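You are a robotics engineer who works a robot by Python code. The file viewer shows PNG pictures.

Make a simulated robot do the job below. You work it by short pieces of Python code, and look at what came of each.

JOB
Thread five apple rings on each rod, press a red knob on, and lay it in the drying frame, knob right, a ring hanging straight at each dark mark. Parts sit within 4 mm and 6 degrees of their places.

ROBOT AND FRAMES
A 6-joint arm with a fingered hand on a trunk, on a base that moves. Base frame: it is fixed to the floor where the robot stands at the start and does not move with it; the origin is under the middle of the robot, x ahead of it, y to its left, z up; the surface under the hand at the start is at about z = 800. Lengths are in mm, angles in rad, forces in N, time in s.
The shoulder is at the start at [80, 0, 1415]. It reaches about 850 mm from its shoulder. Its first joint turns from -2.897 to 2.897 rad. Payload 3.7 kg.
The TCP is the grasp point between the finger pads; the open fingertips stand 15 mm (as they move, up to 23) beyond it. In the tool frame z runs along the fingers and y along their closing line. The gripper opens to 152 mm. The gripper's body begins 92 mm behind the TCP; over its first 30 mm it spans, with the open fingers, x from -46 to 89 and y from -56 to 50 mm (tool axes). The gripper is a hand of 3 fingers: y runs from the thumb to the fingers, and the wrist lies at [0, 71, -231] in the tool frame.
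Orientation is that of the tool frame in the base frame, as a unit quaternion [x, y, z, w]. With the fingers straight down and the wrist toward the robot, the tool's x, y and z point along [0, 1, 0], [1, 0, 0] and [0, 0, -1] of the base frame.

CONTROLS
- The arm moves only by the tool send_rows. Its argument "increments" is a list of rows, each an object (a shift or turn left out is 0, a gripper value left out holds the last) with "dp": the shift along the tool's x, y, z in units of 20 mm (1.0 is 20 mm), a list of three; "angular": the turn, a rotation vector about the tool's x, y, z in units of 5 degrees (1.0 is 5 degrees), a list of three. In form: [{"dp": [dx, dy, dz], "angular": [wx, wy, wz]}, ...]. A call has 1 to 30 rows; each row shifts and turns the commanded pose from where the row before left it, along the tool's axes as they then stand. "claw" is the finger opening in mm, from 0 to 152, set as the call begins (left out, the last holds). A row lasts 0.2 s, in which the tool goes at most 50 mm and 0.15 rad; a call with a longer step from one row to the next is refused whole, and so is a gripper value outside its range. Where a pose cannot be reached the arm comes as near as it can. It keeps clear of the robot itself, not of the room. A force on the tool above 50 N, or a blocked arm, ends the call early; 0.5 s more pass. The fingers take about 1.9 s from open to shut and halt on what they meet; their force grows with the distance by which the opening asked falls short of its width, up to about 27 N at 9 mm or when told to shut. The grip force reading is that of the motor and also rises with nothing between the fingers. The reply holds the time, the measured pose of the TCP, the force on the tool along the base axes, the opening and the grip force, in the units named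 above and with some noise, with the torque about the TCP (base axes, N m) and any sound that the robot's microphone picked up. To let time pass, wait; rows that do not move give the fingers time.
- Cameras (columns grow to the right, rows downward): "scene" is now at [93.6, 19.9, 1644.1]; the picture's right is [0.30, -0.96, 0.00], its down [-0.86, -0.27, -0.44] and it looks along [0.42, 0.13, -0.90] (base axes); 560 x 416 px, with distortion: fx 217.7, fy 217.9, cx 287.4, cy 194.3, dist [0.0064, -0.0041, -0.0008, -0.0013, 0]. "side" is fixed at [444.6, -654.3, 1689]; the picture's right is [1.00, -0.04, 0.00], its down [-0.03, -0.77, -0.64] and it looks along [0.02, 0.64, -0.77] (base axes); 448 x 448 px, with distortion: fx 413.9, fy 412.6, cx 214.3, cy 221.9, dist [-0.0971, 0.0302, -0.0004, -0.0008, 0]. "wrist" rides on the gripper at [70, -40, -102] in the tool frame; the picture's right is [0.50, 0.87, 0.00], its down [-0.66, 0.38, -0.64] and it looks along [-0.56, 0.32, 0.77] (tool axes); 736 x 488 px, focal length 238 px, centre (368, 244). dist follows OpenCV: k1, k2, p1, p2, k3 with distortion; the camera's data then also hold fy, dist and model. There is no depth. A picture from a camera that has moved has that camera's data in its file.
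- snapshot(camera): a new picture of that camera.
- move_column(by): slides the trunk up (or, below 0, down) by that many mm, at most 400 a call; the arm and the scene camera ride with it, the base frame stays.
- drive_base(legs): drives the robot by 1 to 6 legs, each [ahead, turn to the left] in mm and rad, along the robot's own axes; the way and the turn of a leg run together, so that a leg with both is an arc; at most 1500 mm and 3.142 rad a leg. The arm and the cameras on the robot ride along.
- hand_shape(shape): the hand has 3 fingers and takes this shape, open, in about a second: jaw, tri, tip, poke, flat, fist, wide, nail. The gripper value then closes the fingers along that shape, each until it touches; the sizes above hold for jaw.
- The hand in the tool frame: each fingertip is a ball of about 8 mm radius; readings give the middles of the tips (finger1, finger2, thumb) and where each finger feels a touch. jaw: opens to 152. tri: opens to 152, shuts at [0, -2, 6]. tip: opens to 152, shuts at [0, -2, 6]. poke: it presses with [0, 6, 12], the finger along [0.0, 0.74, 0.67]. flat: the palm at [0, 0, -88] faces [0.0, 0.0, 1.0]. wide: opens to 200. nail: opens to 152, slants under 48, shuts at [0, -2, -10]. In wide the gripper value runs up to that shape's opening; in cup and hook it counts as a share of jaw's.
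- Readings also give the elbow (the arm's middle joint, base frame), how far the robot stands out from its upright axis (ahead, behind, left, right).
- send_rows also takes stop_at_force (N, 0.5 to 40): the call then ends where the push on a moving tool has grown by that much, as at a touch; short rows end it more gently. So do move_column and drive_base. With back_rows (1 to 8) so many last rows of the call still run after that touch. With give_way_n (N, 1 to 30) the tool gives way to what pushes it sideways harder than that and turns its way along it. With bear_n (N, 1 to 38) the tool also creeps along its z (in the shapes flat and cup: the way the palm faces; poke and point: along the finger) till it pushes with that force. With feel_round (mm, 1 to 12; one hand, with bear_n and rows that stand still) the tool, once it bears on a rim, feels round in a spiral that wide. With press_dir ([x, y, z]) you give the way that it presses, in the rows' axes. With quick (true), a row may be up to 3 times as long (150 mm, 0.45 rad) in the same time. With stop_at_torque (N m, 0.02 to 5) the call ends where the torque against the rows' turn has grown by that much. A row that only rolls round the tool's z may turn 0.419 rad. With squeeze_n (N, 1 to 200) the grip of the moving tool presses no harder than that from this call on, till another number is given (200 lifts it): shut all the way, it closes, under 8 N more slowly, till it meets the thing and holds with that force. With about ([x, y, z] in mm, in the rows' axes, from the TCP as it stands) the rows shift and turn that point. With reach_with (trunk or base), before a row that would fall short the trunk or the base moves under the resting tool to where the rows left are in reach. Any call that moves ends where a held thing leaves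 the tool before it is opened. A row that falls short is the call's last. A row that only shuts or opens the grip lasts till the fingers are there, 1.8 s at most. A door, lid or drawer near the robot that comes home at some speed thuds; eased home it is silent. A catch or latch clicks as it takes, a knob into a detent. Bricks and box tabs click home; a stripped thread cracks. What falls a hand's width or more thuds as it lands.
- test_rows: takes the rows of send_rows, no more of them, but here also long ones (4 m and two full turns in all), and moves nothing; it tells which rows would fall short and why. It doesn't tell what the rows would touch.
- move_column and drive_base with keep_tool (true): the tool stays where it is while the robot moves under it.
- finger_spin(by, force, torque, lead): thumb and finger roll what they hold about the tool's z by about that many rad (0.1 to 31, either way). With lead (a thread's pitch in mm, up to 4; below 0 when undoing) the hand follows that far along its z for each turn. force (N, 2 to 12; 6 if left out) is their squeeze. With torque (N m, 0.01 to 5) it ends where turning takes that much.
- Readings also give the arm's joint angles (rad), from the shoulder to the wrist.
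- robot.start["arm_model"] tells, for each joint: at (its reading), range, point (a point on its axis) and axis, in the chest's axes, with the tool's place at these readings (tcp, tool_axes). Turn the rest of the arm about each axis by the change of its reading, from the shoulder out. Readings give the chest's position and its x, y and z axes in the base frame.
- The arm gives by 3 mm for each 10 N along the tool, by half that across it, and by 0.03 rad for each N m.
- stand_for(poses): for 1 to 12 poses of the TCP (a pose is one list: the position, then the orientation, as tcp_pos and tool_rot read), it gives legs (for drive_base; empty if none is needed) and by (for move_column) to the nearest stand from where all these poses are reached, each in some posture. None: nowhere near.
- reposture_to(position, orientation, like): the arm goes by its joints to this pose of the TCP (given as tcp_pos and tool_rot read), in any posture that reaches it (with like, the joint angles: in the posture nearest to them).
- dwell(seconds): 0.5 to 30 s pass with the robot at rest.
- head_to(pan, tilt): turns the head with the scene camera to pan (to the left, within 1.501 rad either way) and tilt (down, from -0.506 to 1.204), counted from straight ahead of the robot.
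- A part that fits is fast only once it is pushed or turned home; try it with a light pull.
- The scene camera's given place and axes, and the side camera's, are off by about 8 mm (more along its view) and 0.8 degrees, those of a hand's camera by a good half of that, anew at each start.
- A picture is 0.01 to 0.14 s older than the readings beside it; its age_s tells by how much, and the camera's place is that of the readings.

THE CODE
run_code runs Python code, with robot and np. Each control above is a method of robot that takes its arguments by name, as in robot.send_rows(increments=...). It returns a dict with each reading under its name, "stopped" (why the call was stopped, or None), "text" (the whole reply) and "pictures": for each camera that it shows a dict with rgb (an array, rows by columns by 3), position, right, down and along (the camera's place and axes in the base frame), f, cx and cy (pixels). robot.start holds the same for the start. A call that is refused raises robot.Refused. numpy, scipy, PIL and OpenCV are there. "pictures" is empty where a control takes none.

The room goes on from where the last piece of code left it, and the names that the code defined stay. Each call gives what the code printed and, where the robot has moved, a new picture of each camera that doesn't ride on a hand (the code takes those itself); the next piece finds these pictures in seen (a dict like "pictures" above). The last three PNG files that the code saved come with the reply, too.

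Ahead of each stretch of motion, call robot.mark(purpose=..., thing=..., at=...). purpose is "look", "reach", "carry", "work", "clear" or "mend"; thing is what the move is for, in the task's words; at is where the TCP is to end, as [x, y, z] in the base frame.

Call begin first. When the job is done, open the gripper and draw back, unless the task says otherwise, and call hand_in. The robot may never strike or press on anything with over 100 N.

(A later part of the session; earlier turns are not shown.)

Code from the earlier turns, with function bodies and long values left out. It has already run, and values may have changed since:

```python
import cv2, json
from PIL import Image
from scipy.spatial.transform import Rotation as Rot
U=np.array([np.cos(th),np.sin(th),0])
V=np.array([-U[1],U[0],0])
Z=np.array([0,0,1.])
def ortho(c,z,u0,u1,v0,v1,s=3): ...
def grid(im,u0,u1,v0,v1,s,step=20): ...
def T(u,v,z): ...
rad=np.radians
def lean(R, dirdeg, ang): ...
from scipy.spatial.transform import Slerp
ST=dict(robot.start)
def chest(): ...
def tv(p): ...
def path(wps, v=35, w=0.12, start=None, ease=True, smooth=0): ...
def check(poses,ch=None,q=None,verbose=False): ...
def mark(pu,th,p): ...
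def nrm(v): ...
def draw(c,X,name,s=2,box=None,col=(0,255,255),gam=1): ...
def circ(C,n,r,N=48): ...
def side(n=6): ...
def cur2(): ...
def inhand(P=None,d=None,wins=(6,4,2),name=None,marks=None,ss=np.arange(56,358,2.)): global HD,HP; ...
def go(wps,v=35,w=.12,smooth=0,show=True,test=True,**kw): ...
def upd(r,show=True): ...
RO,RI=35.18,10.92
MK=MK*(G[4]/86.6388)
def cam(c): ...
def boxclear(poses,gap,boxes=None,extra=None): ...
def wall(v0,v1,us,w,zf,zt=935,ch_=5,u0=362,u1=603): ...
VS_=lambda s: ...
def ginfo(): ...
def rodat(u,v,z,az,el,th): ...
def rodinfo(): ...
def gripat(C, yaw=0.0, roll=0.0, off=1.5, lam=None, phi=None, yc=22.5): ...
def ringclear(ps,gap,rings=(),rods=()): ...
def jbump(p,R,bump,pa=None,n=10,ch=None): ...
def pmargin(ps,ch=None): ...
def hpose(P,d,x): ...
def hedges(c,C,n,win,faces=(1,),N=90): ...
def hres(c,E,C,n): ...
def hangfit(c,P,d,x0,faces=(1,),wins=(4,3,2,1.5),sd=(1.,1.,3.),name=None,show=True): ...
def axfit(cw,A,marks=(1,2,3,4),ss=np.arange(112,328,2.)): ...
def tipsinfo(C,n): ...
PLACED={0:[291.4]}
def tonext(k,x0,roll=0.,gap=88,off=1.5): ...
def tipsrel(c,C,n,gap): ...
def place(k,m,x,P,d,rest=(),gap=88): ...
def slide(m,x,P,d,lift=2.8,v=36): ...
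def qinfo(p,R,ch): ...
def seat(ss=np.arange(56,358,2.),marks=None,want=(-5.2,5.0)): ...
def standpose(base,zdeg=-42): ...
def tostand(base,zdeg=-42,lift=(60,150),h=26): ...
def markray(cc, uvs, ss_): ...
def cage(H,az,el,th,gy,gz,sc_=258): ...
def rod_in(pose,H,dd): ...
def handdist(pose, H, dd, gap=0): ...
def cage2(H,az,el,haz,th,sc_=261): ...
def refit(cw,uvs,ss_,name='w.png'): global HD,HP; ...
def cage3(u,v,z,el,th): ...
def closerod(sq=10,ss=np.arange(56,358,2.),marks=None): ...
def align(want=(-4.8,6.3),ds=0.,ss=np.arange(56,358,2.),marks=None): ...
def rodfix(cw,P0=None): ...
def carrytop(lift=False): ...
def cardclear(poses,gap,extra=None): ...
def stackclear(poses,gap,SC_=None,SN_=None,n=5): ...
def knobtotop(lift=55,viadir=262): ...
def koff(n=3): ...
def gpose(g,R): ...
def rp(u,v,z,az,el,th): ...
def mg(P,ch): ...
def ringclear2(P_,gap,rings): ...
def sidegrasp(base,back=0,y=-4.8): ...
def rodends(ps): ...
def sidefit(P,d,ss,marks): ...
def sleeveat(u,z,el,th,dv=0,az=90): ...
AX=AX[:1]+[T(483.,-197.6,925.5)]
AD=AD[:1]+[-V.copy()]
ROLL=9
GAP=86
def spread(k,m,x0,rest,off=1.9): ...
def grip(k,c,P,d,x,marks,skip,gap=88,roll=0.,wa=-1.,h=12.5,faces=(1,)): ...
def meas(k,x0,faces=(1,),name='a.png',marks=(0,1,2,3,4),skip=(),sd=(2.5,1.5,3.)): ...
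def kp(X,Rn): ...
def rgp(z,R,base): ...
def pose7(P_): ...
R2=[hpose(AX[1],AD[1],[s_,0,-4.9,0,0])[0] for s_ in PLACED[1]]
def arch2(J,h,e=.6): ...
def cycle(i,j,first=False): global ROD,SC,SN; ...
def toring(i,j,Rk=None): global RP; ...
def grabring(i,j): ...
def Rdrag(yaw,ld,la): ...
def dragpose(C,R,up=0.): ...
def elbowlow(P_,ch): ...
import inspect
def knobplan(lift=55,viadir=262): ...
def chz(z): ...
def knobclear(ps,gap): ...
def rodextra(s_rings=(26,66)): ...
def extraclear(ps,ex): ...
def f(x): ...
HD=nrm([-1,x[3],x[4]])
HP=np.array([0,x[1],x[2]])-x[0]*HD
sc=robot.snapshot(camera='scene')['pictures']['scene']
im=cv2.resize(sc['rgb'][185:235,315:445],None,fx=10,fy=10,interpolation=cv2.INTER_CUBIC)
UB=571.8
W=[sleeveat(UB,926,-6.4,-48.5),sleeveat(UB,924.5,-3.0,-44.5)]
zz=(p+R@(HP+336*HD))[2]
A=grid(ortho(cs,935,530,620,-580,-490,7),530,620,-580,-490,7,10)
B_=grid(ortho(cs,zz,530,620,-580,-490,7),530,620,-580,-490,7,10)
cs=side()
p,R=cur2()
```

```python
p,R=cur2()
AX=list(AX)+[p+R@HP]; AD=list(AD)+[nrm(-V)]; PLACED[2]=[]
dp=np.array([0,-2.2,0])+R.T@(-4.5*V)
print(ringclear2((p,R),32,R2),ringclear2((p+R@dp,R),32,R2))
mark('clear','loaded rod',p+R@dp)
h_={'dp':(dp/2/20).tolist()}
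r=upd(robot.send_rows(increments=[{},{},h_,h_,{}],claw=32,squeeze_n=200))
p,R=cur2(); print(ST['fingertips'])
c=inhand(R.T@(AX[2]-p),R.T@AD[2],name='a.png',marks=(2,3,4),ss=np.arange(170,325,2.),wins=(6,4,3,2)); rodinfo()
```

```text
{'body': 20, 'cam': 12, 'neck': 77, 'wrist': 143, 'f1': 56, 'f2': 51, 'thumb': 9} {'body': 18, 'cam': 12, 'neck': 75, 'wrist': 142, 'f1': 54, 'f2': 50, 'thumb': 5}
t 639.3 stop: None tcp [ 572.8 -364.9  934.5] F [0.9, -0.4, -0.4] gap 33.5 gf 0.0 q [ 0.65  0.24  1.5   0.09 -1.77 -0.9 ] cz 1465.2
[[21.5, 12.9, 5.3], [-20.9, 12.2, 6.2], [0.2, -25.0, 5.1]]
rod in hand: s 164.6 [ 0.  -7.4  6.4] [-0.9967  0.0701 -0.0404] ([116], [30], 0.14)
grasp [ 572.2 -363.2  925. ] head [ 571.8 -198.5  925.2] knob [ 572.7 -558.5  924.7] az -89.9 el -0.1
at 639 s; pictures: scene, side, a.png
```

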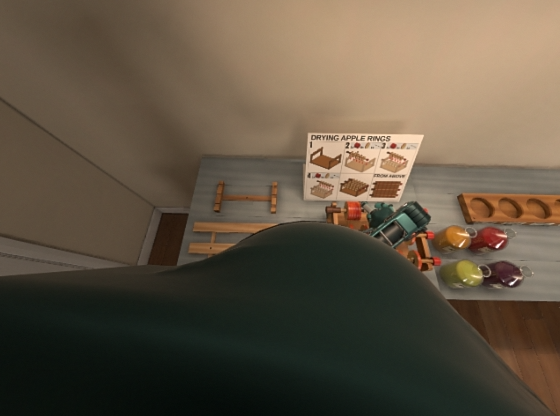

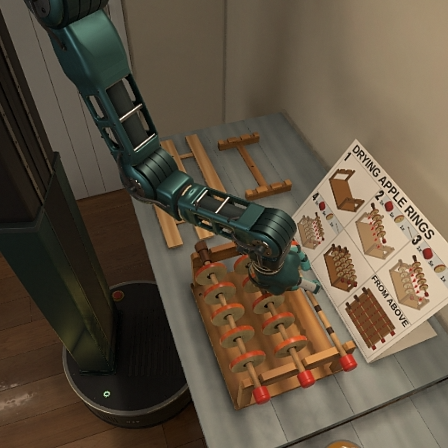

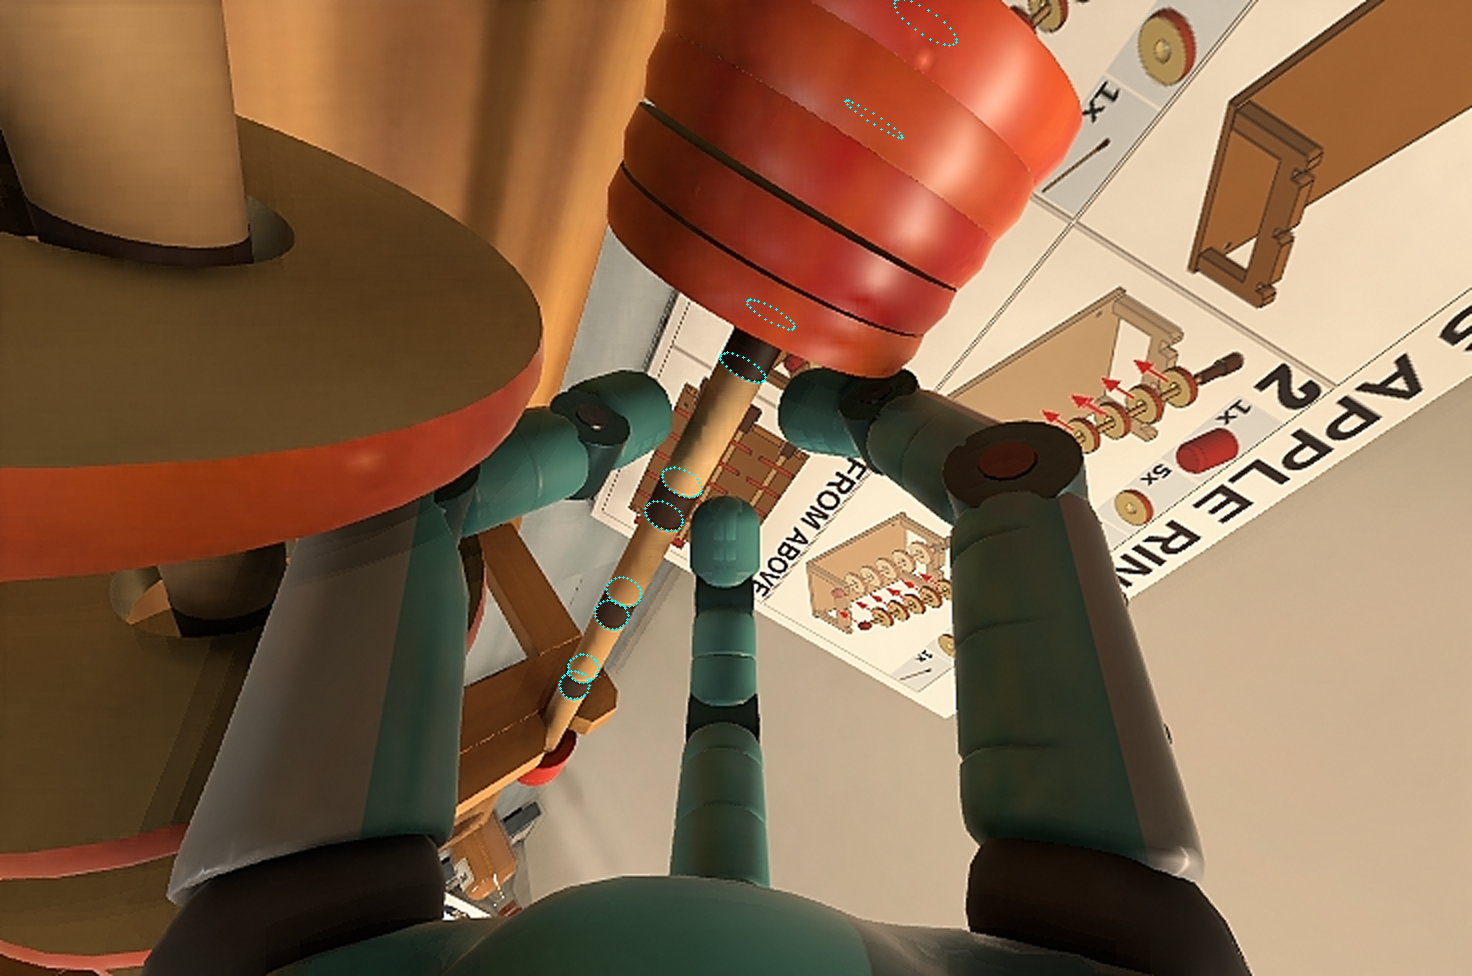

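```python
p,R=cur2(); AX[2]=T(572.3,-198.3,925.); AD[2]=nrm(-V+0.001*U)
cw=cam(c); P=p+R@HP; d=R@HD
S3=[123,114,104.3,95.2,86.2]
X=np.concatenate([circ(hpose(P,d,[s+e,0,-4.9,0,0])[0],d,RO-.5,70) for s in S3 for e in (4.5,)])
draw(cw,X,'a.png',4,(280,0,560,210))
x0=[123,0,-4.9,0,0]; C,n=hpose(AX[2],AD[2],x0); g=gripat(C,0,ROLL)
a=(p+18*(-np.cos(rad(39))*U+np.sin(rad(39))*Z),R)
b=(a[0]+42*Z,lean(R,160,8))
Rm=Slerp([0,1],Rot.from_matrix([R,g[1]]))(.5).as_matrix()
pre=(g[0]-20*V+34*Z,g[1]); via=((b[0]+pre[0])/2+12*Z,lean(Rm,140,10))
W1=[a,b]; W2=[via,pre,g]
ST3=[hpose(AX[2],AD[2],[s,0,-4.9,0,0])[0] for s in S3]
pp=path(W1,v=14,smooth=.5); check(pp); print(ringclear(pp,33,R2,AX[1:2]),ringclear(pp,33,ST3),ringclear(pp,33,(),AX[2:]))
pp2=path(W2,v=30,w=.13,smooth=.8,start=b); print(pmargin(pp2)); print(ringclear(pp2,GAP,R2,AX[1:2]),ringclear(pp2,GAP,ST3),ringclear(pp2,GAP,(),AX[2:]),cardclear(pp2,GAP),boxclear(pp2,GAP),sep='\n')
print([qinfo(*x,chest()) for x in (b,via,pre,g)])
print([qinfo(*gripat(hpose(AX[2],AD[2],[s,0,-4.9,0,0])[0],0,ROLL),chest()) for s in (80,290)])
```

```text
rows 6 margin 0.17 jump 0.05 end [ 0.73  0.16  1.75  0.18 -1.84 -0.95]
[3, 2, 5, 6, 11, 14] [1, 6, 9, 17, 27, 30] [1, 8, 12, 18, 26, 30]
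(0.13, 0.11)
[6, 3, 5, 10, 17, 23, 29, 36, 43, 46, 41, 37, 33, 30, 28, 27, 25, 13, 7]
[31, 34, 31, 27, 24, 21, 19, 17, 16, 15, 14, 14, 15, 17, 19, 22, 19, 4, 1]
[31, 34, 37, 41, 44, 45, 43, 42, 40, 39, 39, 39, 40, 42, 44, 46, 42, 32, 28]
[156, 153, 149, 146, 142, 138, 135, 131, 128, 123, 119, 115, 111, 107, 105, 102, 99, 91, 85]
[84, 90, 86, 83, 80, 78, 77, 76, 75, 75, 75, 76, 78, 80, 83, 87, 82, 62, 51]
[(0.17, [0.73, 0.16, 1.75, 0.18, -1.84, -0.95]), (0.24, [0.28, 0.22, 1.79, -0.7, -1.77, -1.47]), (0.61, [-0.02, 0.21, 1.49, -1.26, -1.39, -1.92]), (0.6, [-0.07, 0.2, 1.37, -1.29, -1.41, -1.78])]
[(0.48, [-0.19, 0.18, 1.4, -1.29, -1.52, -1.76]), (0.96, [0.31, 0.44, 1.0, -1.33, -1.0, -1.75])]
at 639 s; pictures: a.png
```

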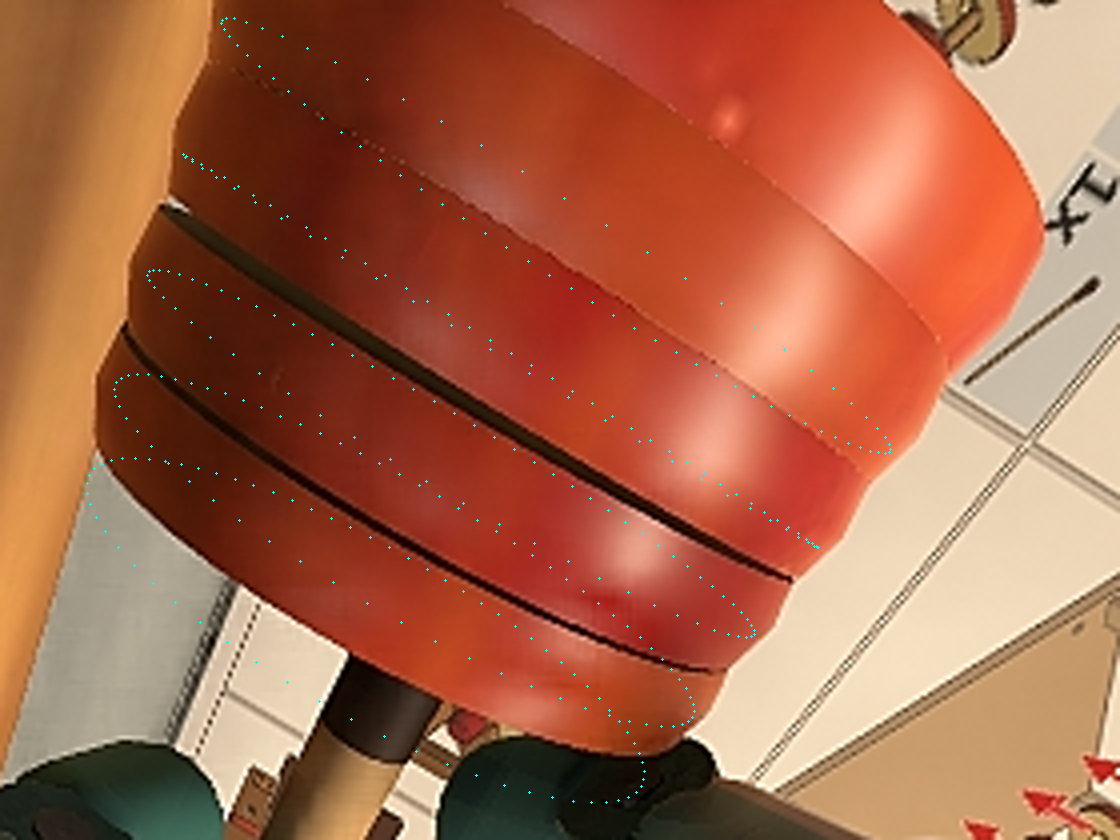

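```python
S3=[117.5,108,97.8,88.5,79.5]
x0=[S3[0],0,-4.9,0,0]; C,n=hpose(AX[2],AD[2],x0); g=gripat(C,0,ROLL,off=3.5)
a=(p+18*(-np.cos(rad(42))*U+np.sin(rad(42))*Z),R)
b=(a[0]+48*Z,lean(R,160,7))
pre=(g[0]-20*V+34*Z,g[1]); via=((b[0]+pre[0])/2+14*Z,lean(Rm,140,10))
ST3=[hpose(AX[2],AD[2],[s,0,-4.9,0,0])[0] for s in S3]
pp=path([a,b],v=14,smooth=.5); check(pp); print(ringclear(pp,33,R2,AX[1:2]),ringclear(pp,33,ST3),ringclear(pp,33,(),AX[2:]))
pp2=path([via,pre,g],v=30,w=.13,smooth=.8,start=b); print(pmargin(pp2)); print(ringclear(pp2,GAP,R2,AX[1:2]),ringclear(pp2,GAP,ST3),sep='\n')
mark('clear','loaded rod',b[0])
r=go([a,b],v=14,smooth=.5)
if not r['stopped']:
    mark('reach','apple ring',g[0])
    r=go([via,pre,g],v=30,w=.13,smooth=.8,claw=GAP)
    skip=S3[1:]+[x0[0]+6]; mk=(2,3,4)
    c,P,d,x,inf=meas(2,x0,(1,),marks=mk,skip=skip,sd=(2.5,.6,1.5)); tipsrel(c,*hpose(P,d,x),GAP); draw(c,None,'b.png',2)
```

```text
rows 6 margin 0.12 jump 0.06 end [ 0.72  0.18  1.77  0.17 -1.88 -0.94]
[3, 4, 5, 8, 16, 20] [7, 11, 16, 24, 35, 38] [2, 9, 13, 21, 31, 36]
(0.1, 0.11)
[10, 9, 11, 16, 23, 28, 34, 41, 47, 49, 44, 39, 35, 32, 30, 28, 25, 13, 8]
[37, 41, 37, 33, 30, 27, 24, 23, 21, 19, 18, 17, 18, 19, 21, 23, 20, 5, 1]
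t 640.9 stop: None tcp [ 559.8 -361.6  993.7] F [0.7, 0.6, -0.6] gap 33.6 gf 0.1 q [ 0.71  0.17  1.77  0.16 -1.88 -0.93] cz 1465.2
t 645.2 stop: None tcp [ 577.3 -335.2  951.9] F [0.4, -0.1, 0.5] gap 85.1 gf 0.1 q [-0.08  0.2   1.37 -1.3  -1.41 -1.78] cz 1465.2
rod [ 572.6 -197.2  924. ] [ 2.e-03 -1.e+00  7.e-04] ([156], [30], 0.09)
ring s 116.9 lat 0.2 up -4.9 yaw 1.8 pitch -0.5 (23, 23, 0.11, [0.3, 0.4])
tips mid (along, lat, up) [ 2.3 -0.4 14. ] skew -1.9
at 645 s; pictures: scene, side, a.png, b.png
```

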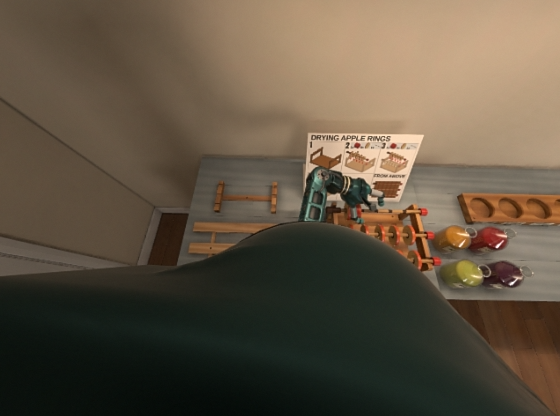

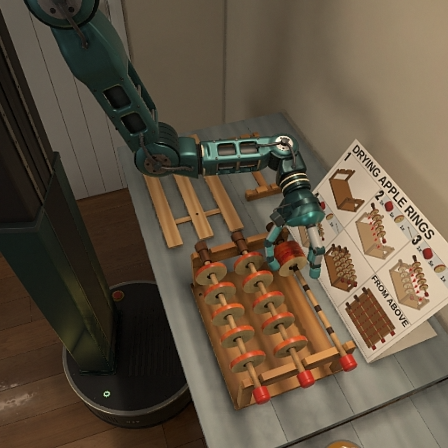

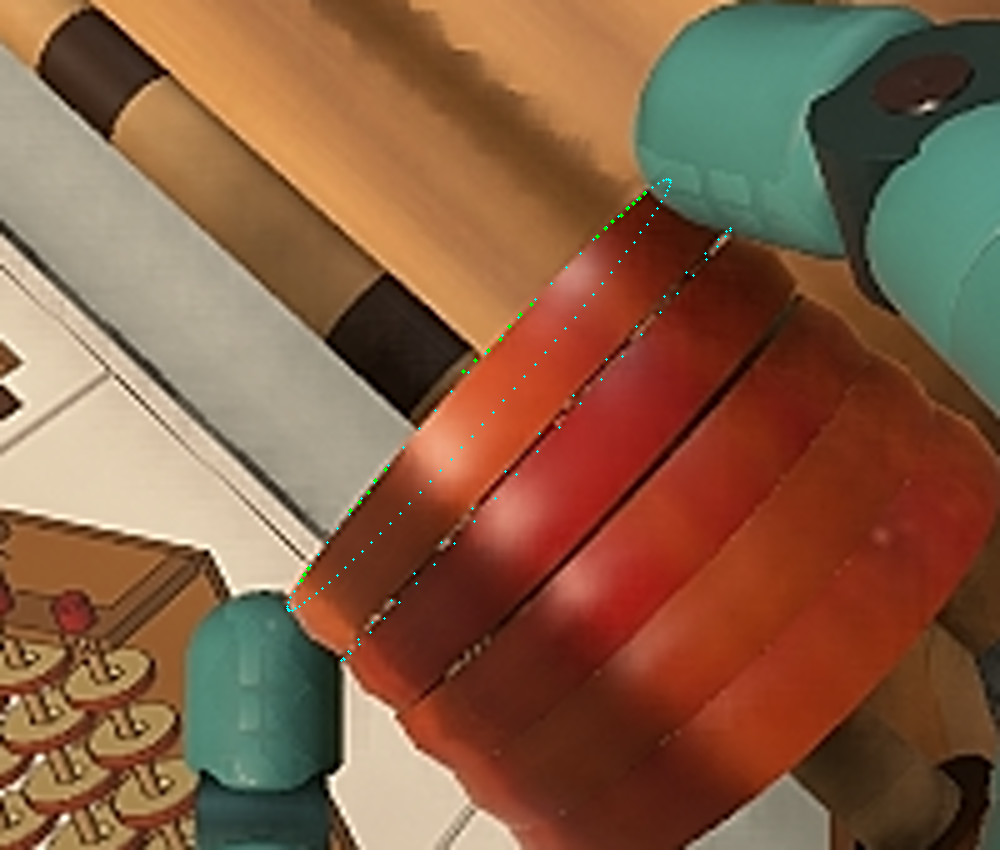

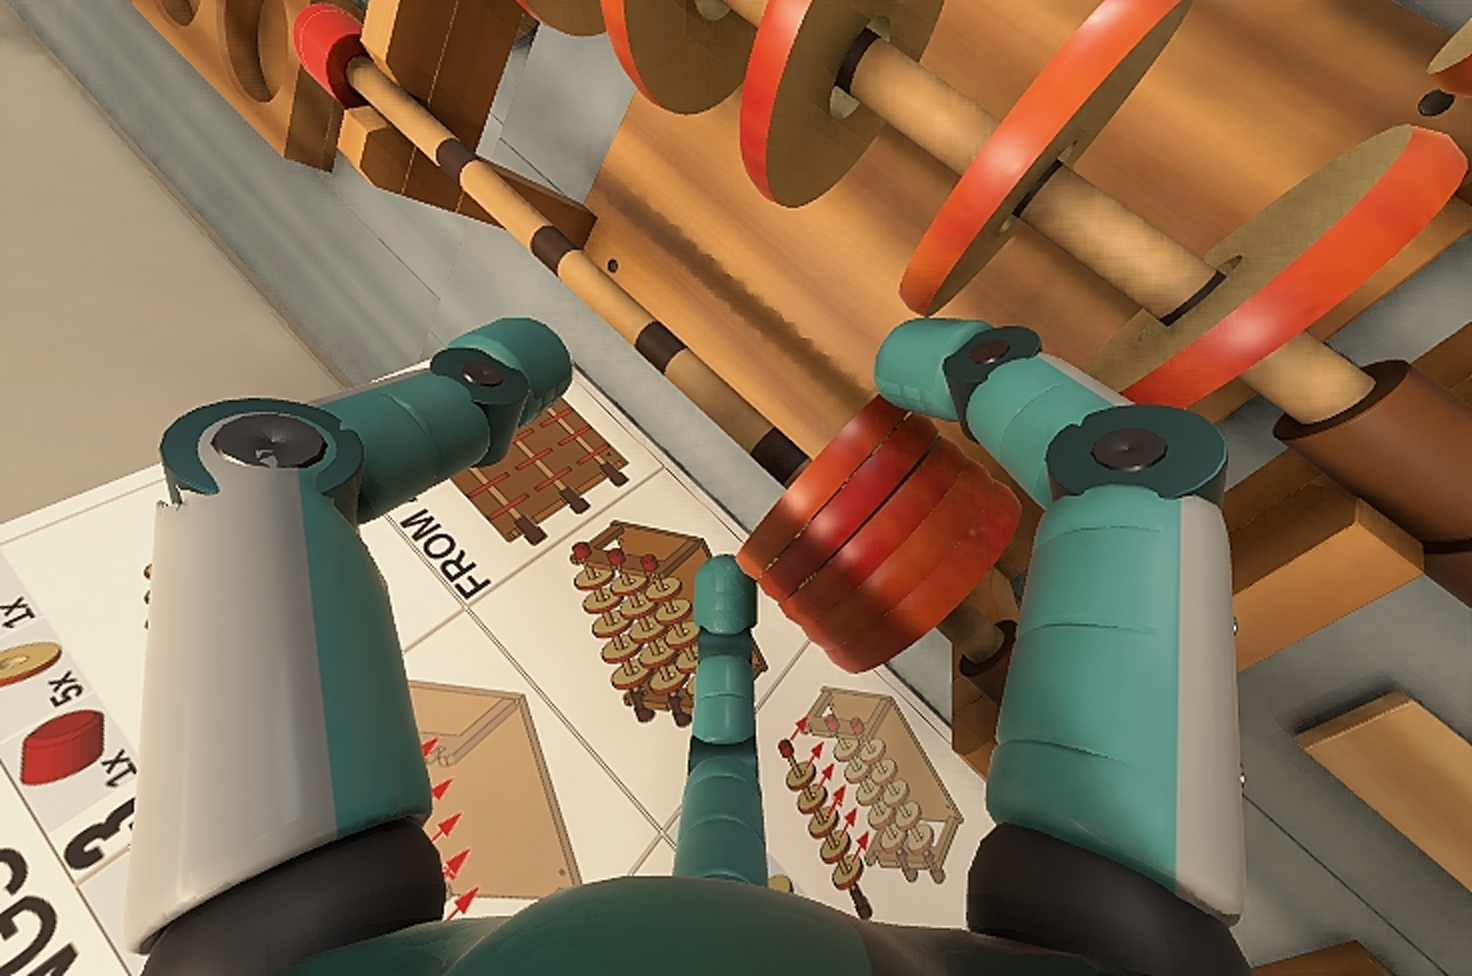

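```python
AX[2]=T(572.5,-197.6,924.4); AD[2]=nrm(-V+0.0015*U)
c,P,d,x=grip(2,c,P,d,x,mk,skip,GAP,ROLL)
```

```text
tips mid (along, lat, up) [ 2.3 -0.4 14. ] skew -1.9
t 645.7 stop: None tcp [ 577.6 -331.8  951.2] F [0.0, -0.2, 0.1] gap 85.1 gf 0.1 q [-0.09  0.2   1.36 -1.3  -1.42 -1.77] cz 1465.2
rod [ 572.4 -196.6  924.9] [ 0.0018 -1.      0.0018] ([160], [30], 0.1)
ring s 117.1 lat 0.2 up -4.9 yaw 1.9 pitch -0.1 (20, 20, 0.13, [0.4, 0.5])
tips mid (along, lat, up) [-0.3  1.8 12.5] skew -2.1
t 650.9 stop: None tcp [ 577.8 -332.   951.3] F [0.3, 0.2, 0.4] gap 71.9 gf 3.0 q [-0.09  0.2   1.36 -1.29 -1.42 -1.77] cz 1465.2
   > mean force: [0.0, 0.03, -0.13]
   > touch: [[32.7, 23.5, 6.8], [-33.6, 24.0, 6.9], -]
rod [ 571.7 -197.   925.2] [ 2.3e-03 -1.0e+00  6.0e-04] ([168], [30], 0.09)
ring s 117.6 lat -0.1 up -4.9 yaw 2.5 pitch 0.3 (12, 12, 0.07, [0.5, 0.5])
tips mid (along, lat, up) [ 2.   3.2 14.4] skew -2.7
at 651 s; pictures: scene, side, a.png, b.png
```

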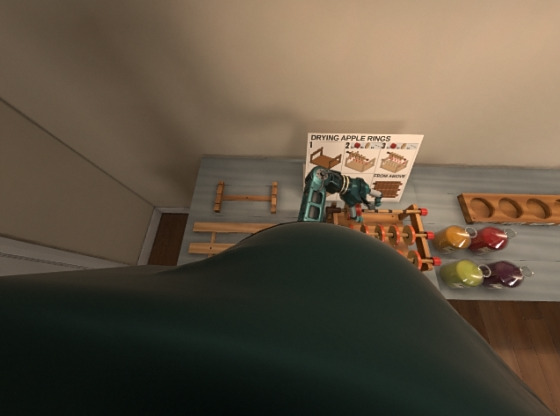

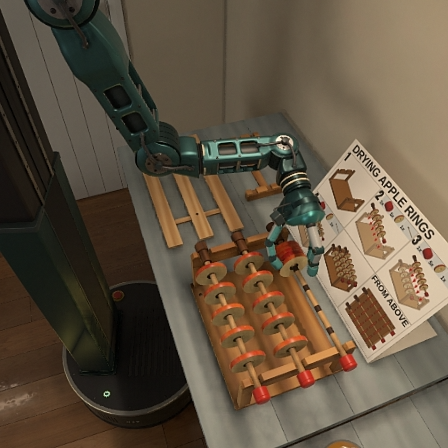

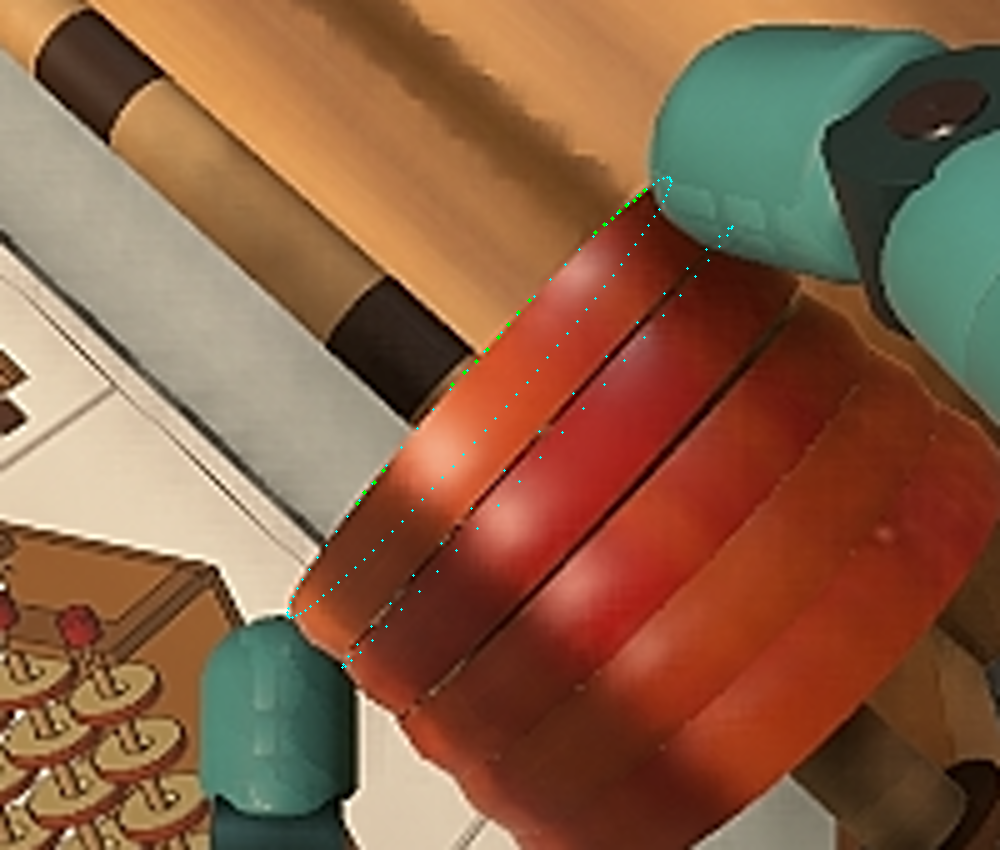

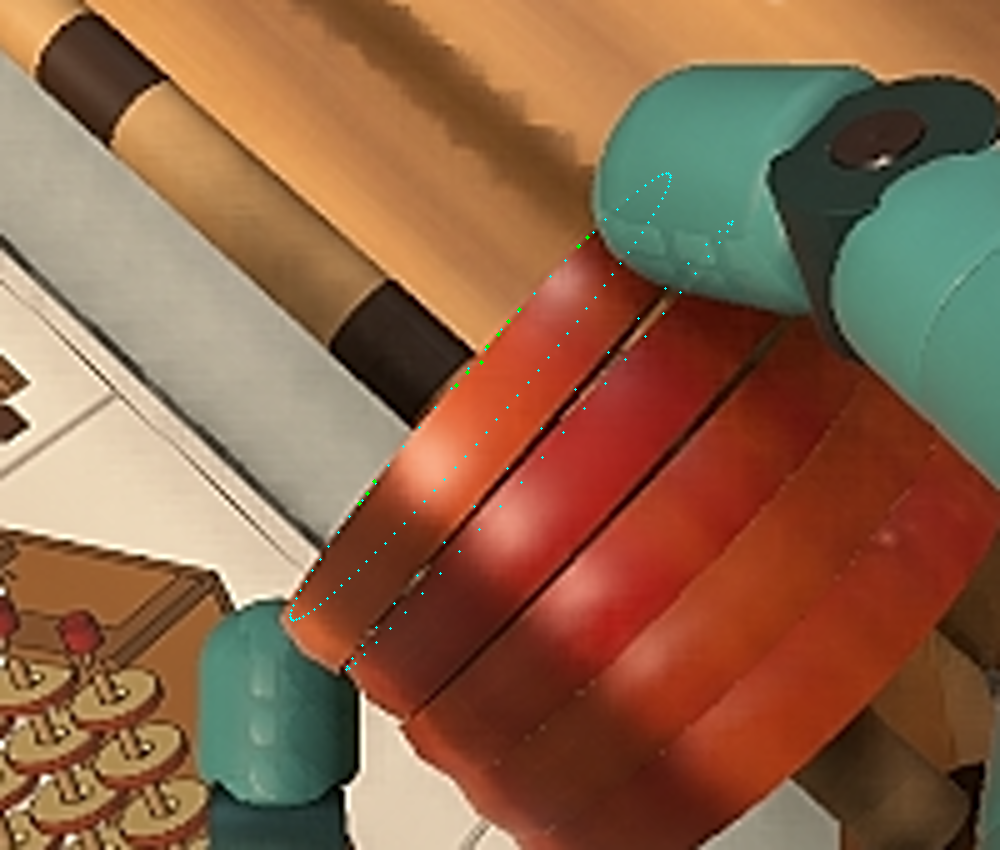

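```python
rest=S3[1:]
c,x=place(2,4,x,P,d,rest,GAP); draw(c,None,'b.png',2)
```

```text
t 653.0 stop: None tcp [ 578.7 -506.3  955.1] F [0.1, 0.2, 0.0] gap 71.9 gf 2.9 q [ 0.3   0.48  0.94 -1.34 -1.04 -1.72] cz 1465.2
   > touch: [[33.3, 23.9, 7.2], [-33.3, 23.6, 6.9], -]
rod [ 572.6 -196.5  925.1] [-5.e-04 -1.e+00 -4.e-04] ([80], [19], 0.11)
ring s 292.4 lat 0.5 up -0.8 yaw 0.5 pitch 0.1 (42, 42, 0.27, [0.3, 0.3])
t 654.3 stop: None tcp [ 578.8 -506.8  954.8] F [0.5, 0.1, -0.4] gap 85.6 gf 0.0 q [ 0.3   0.48  0.94 -1.34 -1.04 -1.72] cz 1465.2
   > mean force: [0.21, 0.17, -0.23]
rod [ 572.1 -196.4  924.8] [ 1.3e-03 -1.0e+00 -6.0e-04] ([81], [20], 0.09)
ring s 293.0 lat -0.3 up -4.9 yaw -0.2 pitch -0.0 (59, 58, 0.16, [0.1, 0.2])
placed 4 error 2.8 yaw -0.2
at 654 s; pictures: scene, side, a.png, b.png
```

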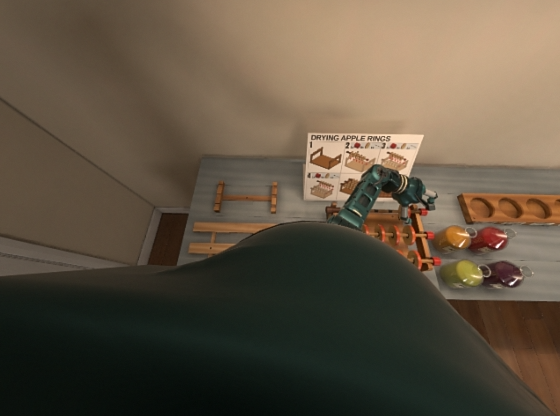

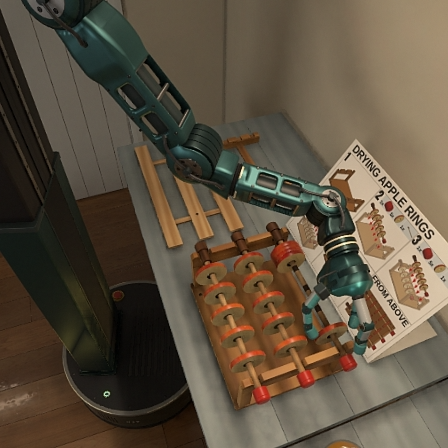

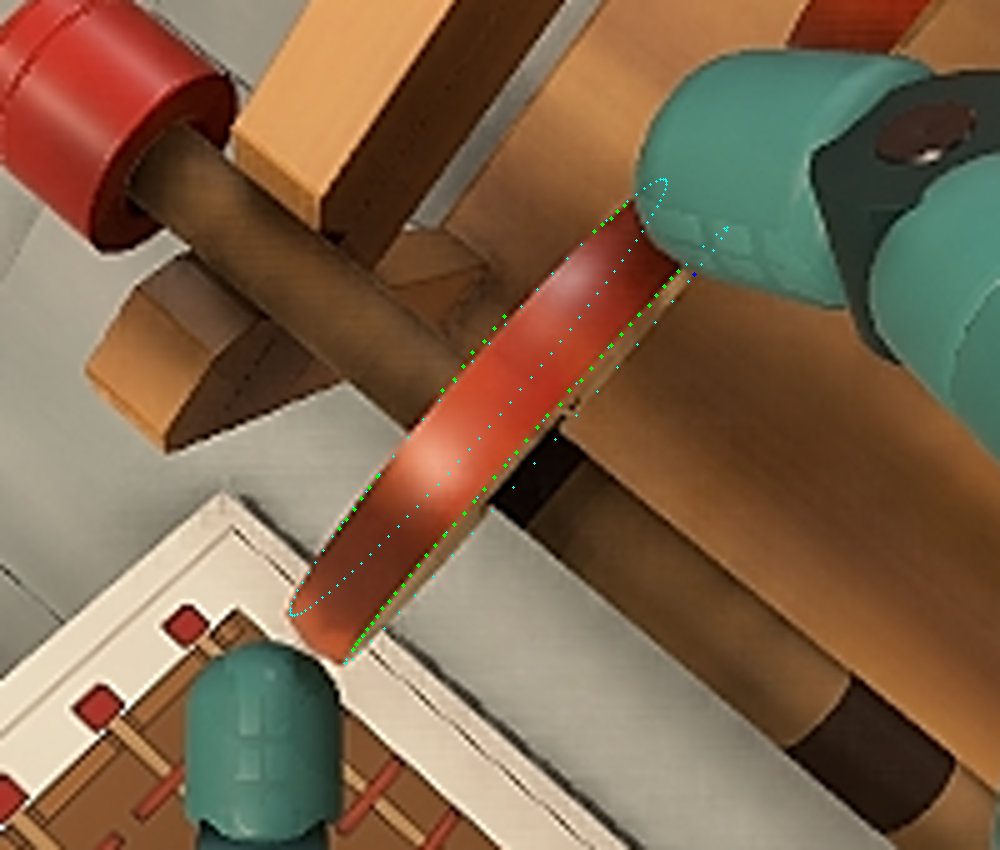

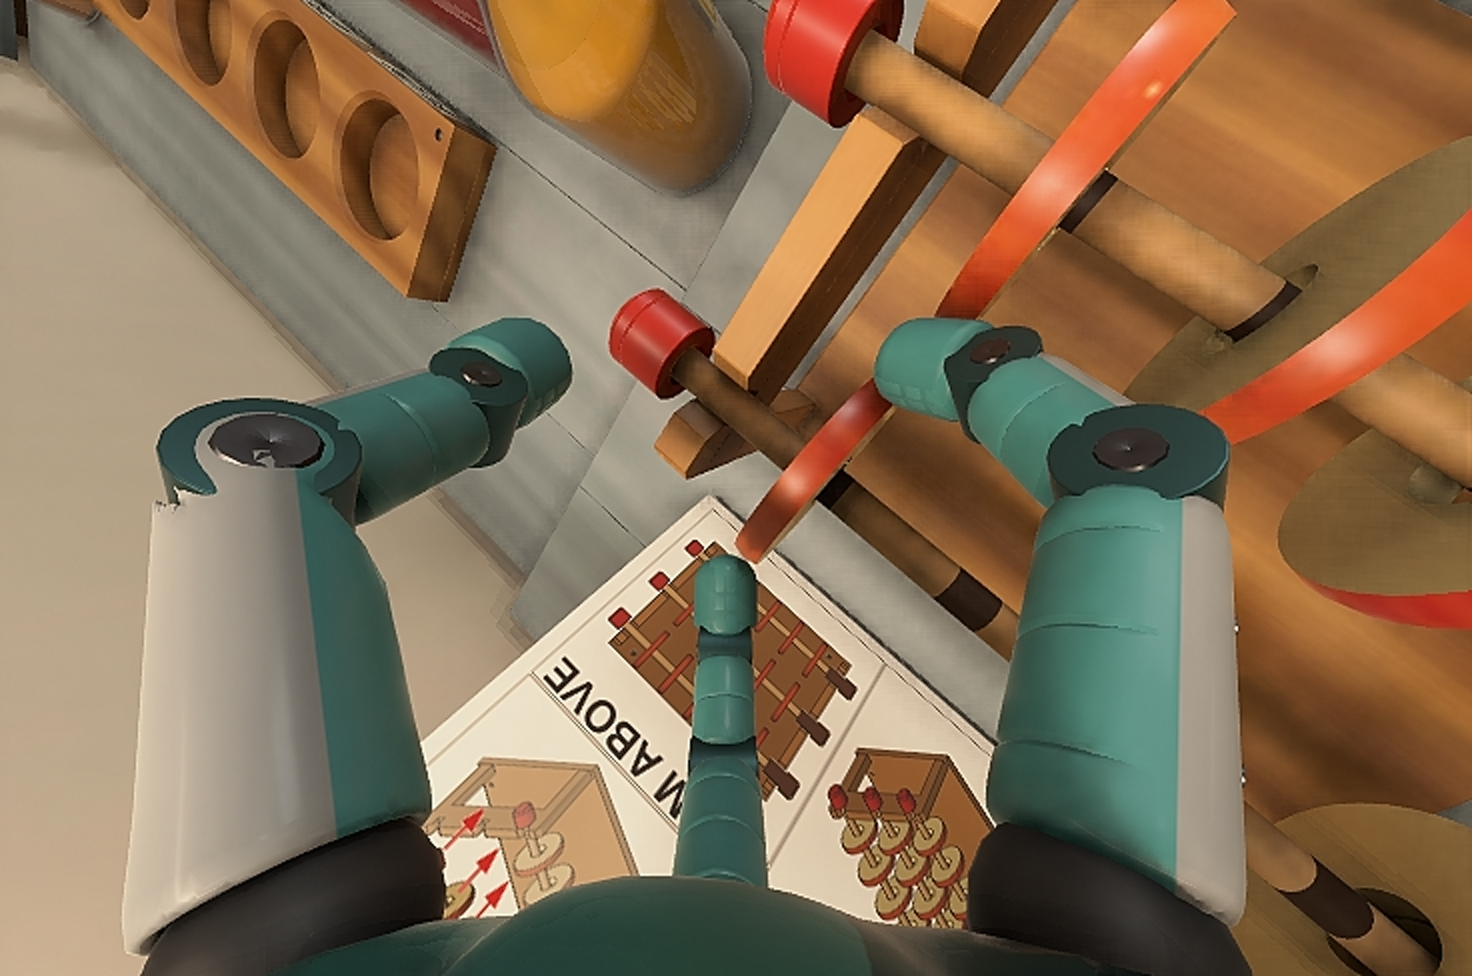

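```python
for _ in range(3):
    c,P,d,x,inf=meas(2,x,(1,-1),marks=(2,3),skip=rest+[293],sd=(2.5,.6,1.5))
cw=cam(c)
X=np.concatenate([circ(P+s*d,d,6,40) for s in MK[6:]]+[circ(P+348.5*d,d,12,60)])
draw(cw,X,'a.png',7,(295,135,515,325),gam=.7); tipsrel(c,*hpose(P,d,x),GAP); print(MK)
```

```text
rod [ 572.  -196.4  924.8] [ 1.6e-03 -1.0e+00  1.0e-04] ([81], [10], 0.08)
ring s 292.9 lat -0.2 up -4.9 yaw -0.3 pitch -0.1 (60, 58, 0.14, [0.1, 0.2])
rod [ 572.  -196.4  924.8] [ 1.5e-03 -1.0e+00  3.0e-04] ([78], [10], 0.09)
ring s 293.0 lat -0.5 up -4.9 yaw -0.4 pitch 0.1 (60, 58, 0.13, [0.1, 0.2])
rod [ 571.9 -196.4  924.9] [ 1.6e-03 -1.0e+00  1.0e-04] ([81], [10], 0.09)
ring s 293.1 lat 0.1 up -4.9 yaw -0.3 pitch 0.2 (62, 59, 0.13, [0.1, 0.2])
tips mid (along, lat, up) [-1.4  3.7 15.3] skew -2.2
[ 73.51605131  87.48110854 125.93489115 139.89994838 178.35373099
 192.31878822 230.77257083 244.73762806 283.19141067 297.1564679 ]
at 654 s; pictures: a.png
```

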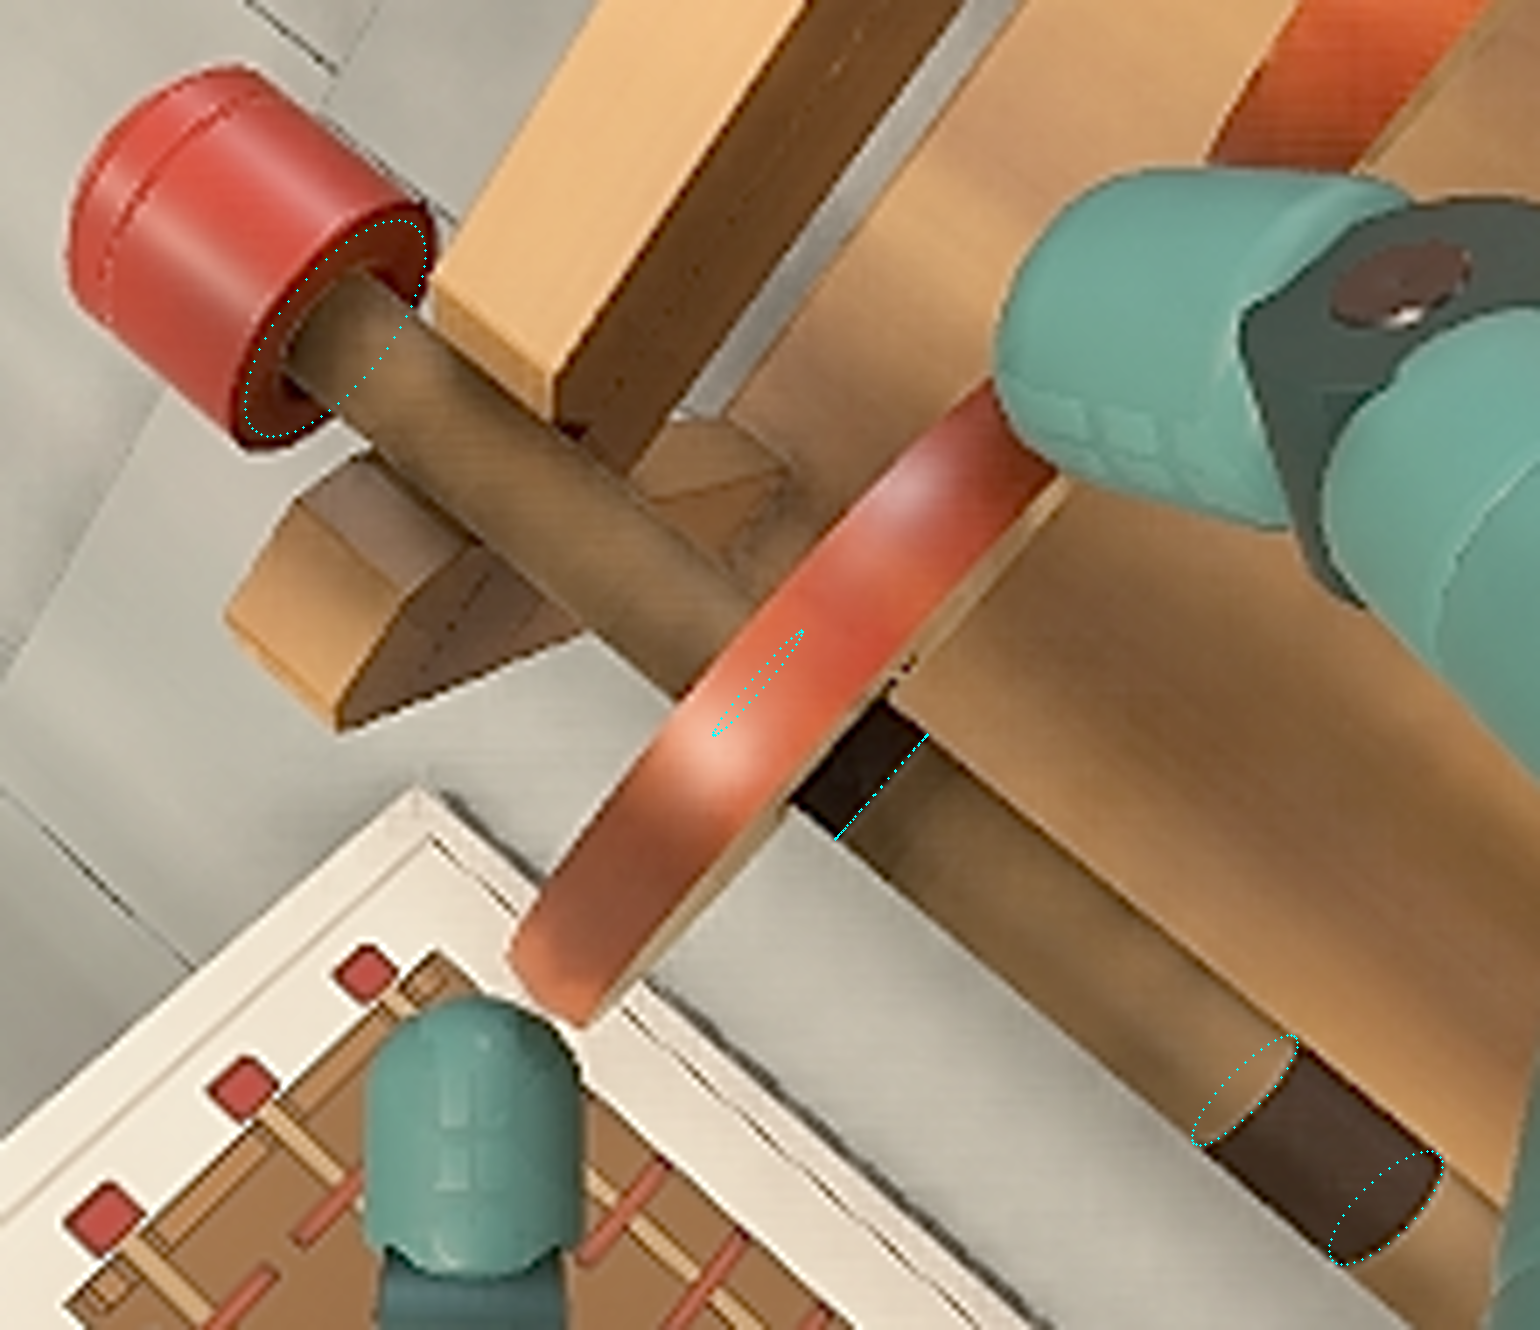

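```python
src=inspect.getsource(slide).replace('MC[m]+.4','MC[m]+BIAS'); exec(src); SRC_slide=src
src=inspect.getsource(place).replace('abs(x[0]-.6-MC[m])>1.8','abs(x[0]-MC[m])>1.8').replace('MC[m]+.6-x[0]','MC[m]-x[0]'); exec(src); SRC_place=src
BIAS=-.8
AX[2]=T(572.3,-197.,924.8)
x1=spread(2,3,[108,0,-4.9,1.5,0],S3[2:],off=1.6)
```

```text
t 656.0 stop: None tcp [ 579.4 -322.1  950.7] F [-1.0, 0.1, 1.2] gap 85.7 gf 0.0 q [-0.12  0.18  1.38 -1.29 -1.42 -1.77] cz 1465.2
rod [ 573.4 -198.3  925.5] [ 0.0029 -1.     -0.0025] ([137], [30], 0.08)
ring s 107.5 lat -0.8 up -4.9 yaw 1.0 pitch -0.2 (42, 42, 0.08, [0.2, 0.2])
tips mid (along, lat, up) [-3.3  3.  10.7] skew 0.3
t 656.4 stop: None tcp [ 577.3 -324.8  950.2] F [-0.2, -0.2, 0.0] gap 85.7 gf 0.1 q [-0.11  0.18  1.4  -1.29 -1.42 -1.78] cz 1465.2
rod [ 571.4 -197.7  923.7] [ 2.2e-03 -1.0e+00  5.0e-04] ([135], [30], 0.1)
ring s 107.5 lat -0.0 up -4.9 yaw 1.2 pitch -0.2 (37, 37, 0.14, [0.2, 0.3])
tips mid (along, lat, up) [-0.1  1.4 13. ] skew 0.3
t 657.8 stop: None tcp [ 577.6 -325.1  950.1] F [-0.3, -0.5, 0.0] gap 70.7 gf 2.7 q [-0.11  0.18  1.39 -1.29 -1.42 -1.78] cz 1465.2
   > mean force: [-0.07, 0.2, -0.05]
   > touch: [[33.2, 23.1, 6.7], [-33.4, 22.6, 6.6], -]
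rod [ 571.4 -197.5  923.4] [ 3.7e-03 -1.0e+00  2.0e-04] ([130], [30], 0.09)
ring s 108.3 lat 0.6 up -4.9 yaw 1.5 pitch 0.1 (30, 30, 0.1, [0.3, 0.4])
tips mid (along, lat, up) [ 2.9  1.2 15.2] skew -0.1
t 659.7 stop: None tcp [ 576.7 -456.8  956.3] F [0.4, 0.2, -0.7] gap 70.1 gf 3.1 q [ 0.21  0.34  1.18 -1.29 -1.12 -1.82] cz 1465.2
   > touch: [[33.2, 23.2, 6.8], [-32.6, 23.0, 7.1], -]
rod [ 571.8 -197.6  923.9] [ 3.4e-03 -1.0e+00 -7.0e-04] ([80], [10], 0.1)
ring s 239.2 lat -2.5 up -0.6 yaw -0.2 pitch 1.2 (62, 62, 0.12, [0.3, 0.1])
t 660.7 stop: None tcp [ 576.5 -456.5  956.3] F [0.4, -0.1, -0.1] gap 85.4 gf 0.0 q [ 0.21  0.34  1.18 -1.29 -1.12 -1.82] cz 1465.2
   > mean force: [0.29, 0.12, -0.15]
rod [ 571.9 -197.7  923.3] [ 3.6e-03 -1.0e+00  7.0e-04] ([79], [10], 0.08)
ring s 238.3 lat 0.2 up -5.0 yaw -1.5 pitch -0.8 (84, 84, 0.18, [0.2, 0.2])
placed 3 error 0.5 yaw -1.5
at 661 s; pictures: scene, side, b.png, a.png
```

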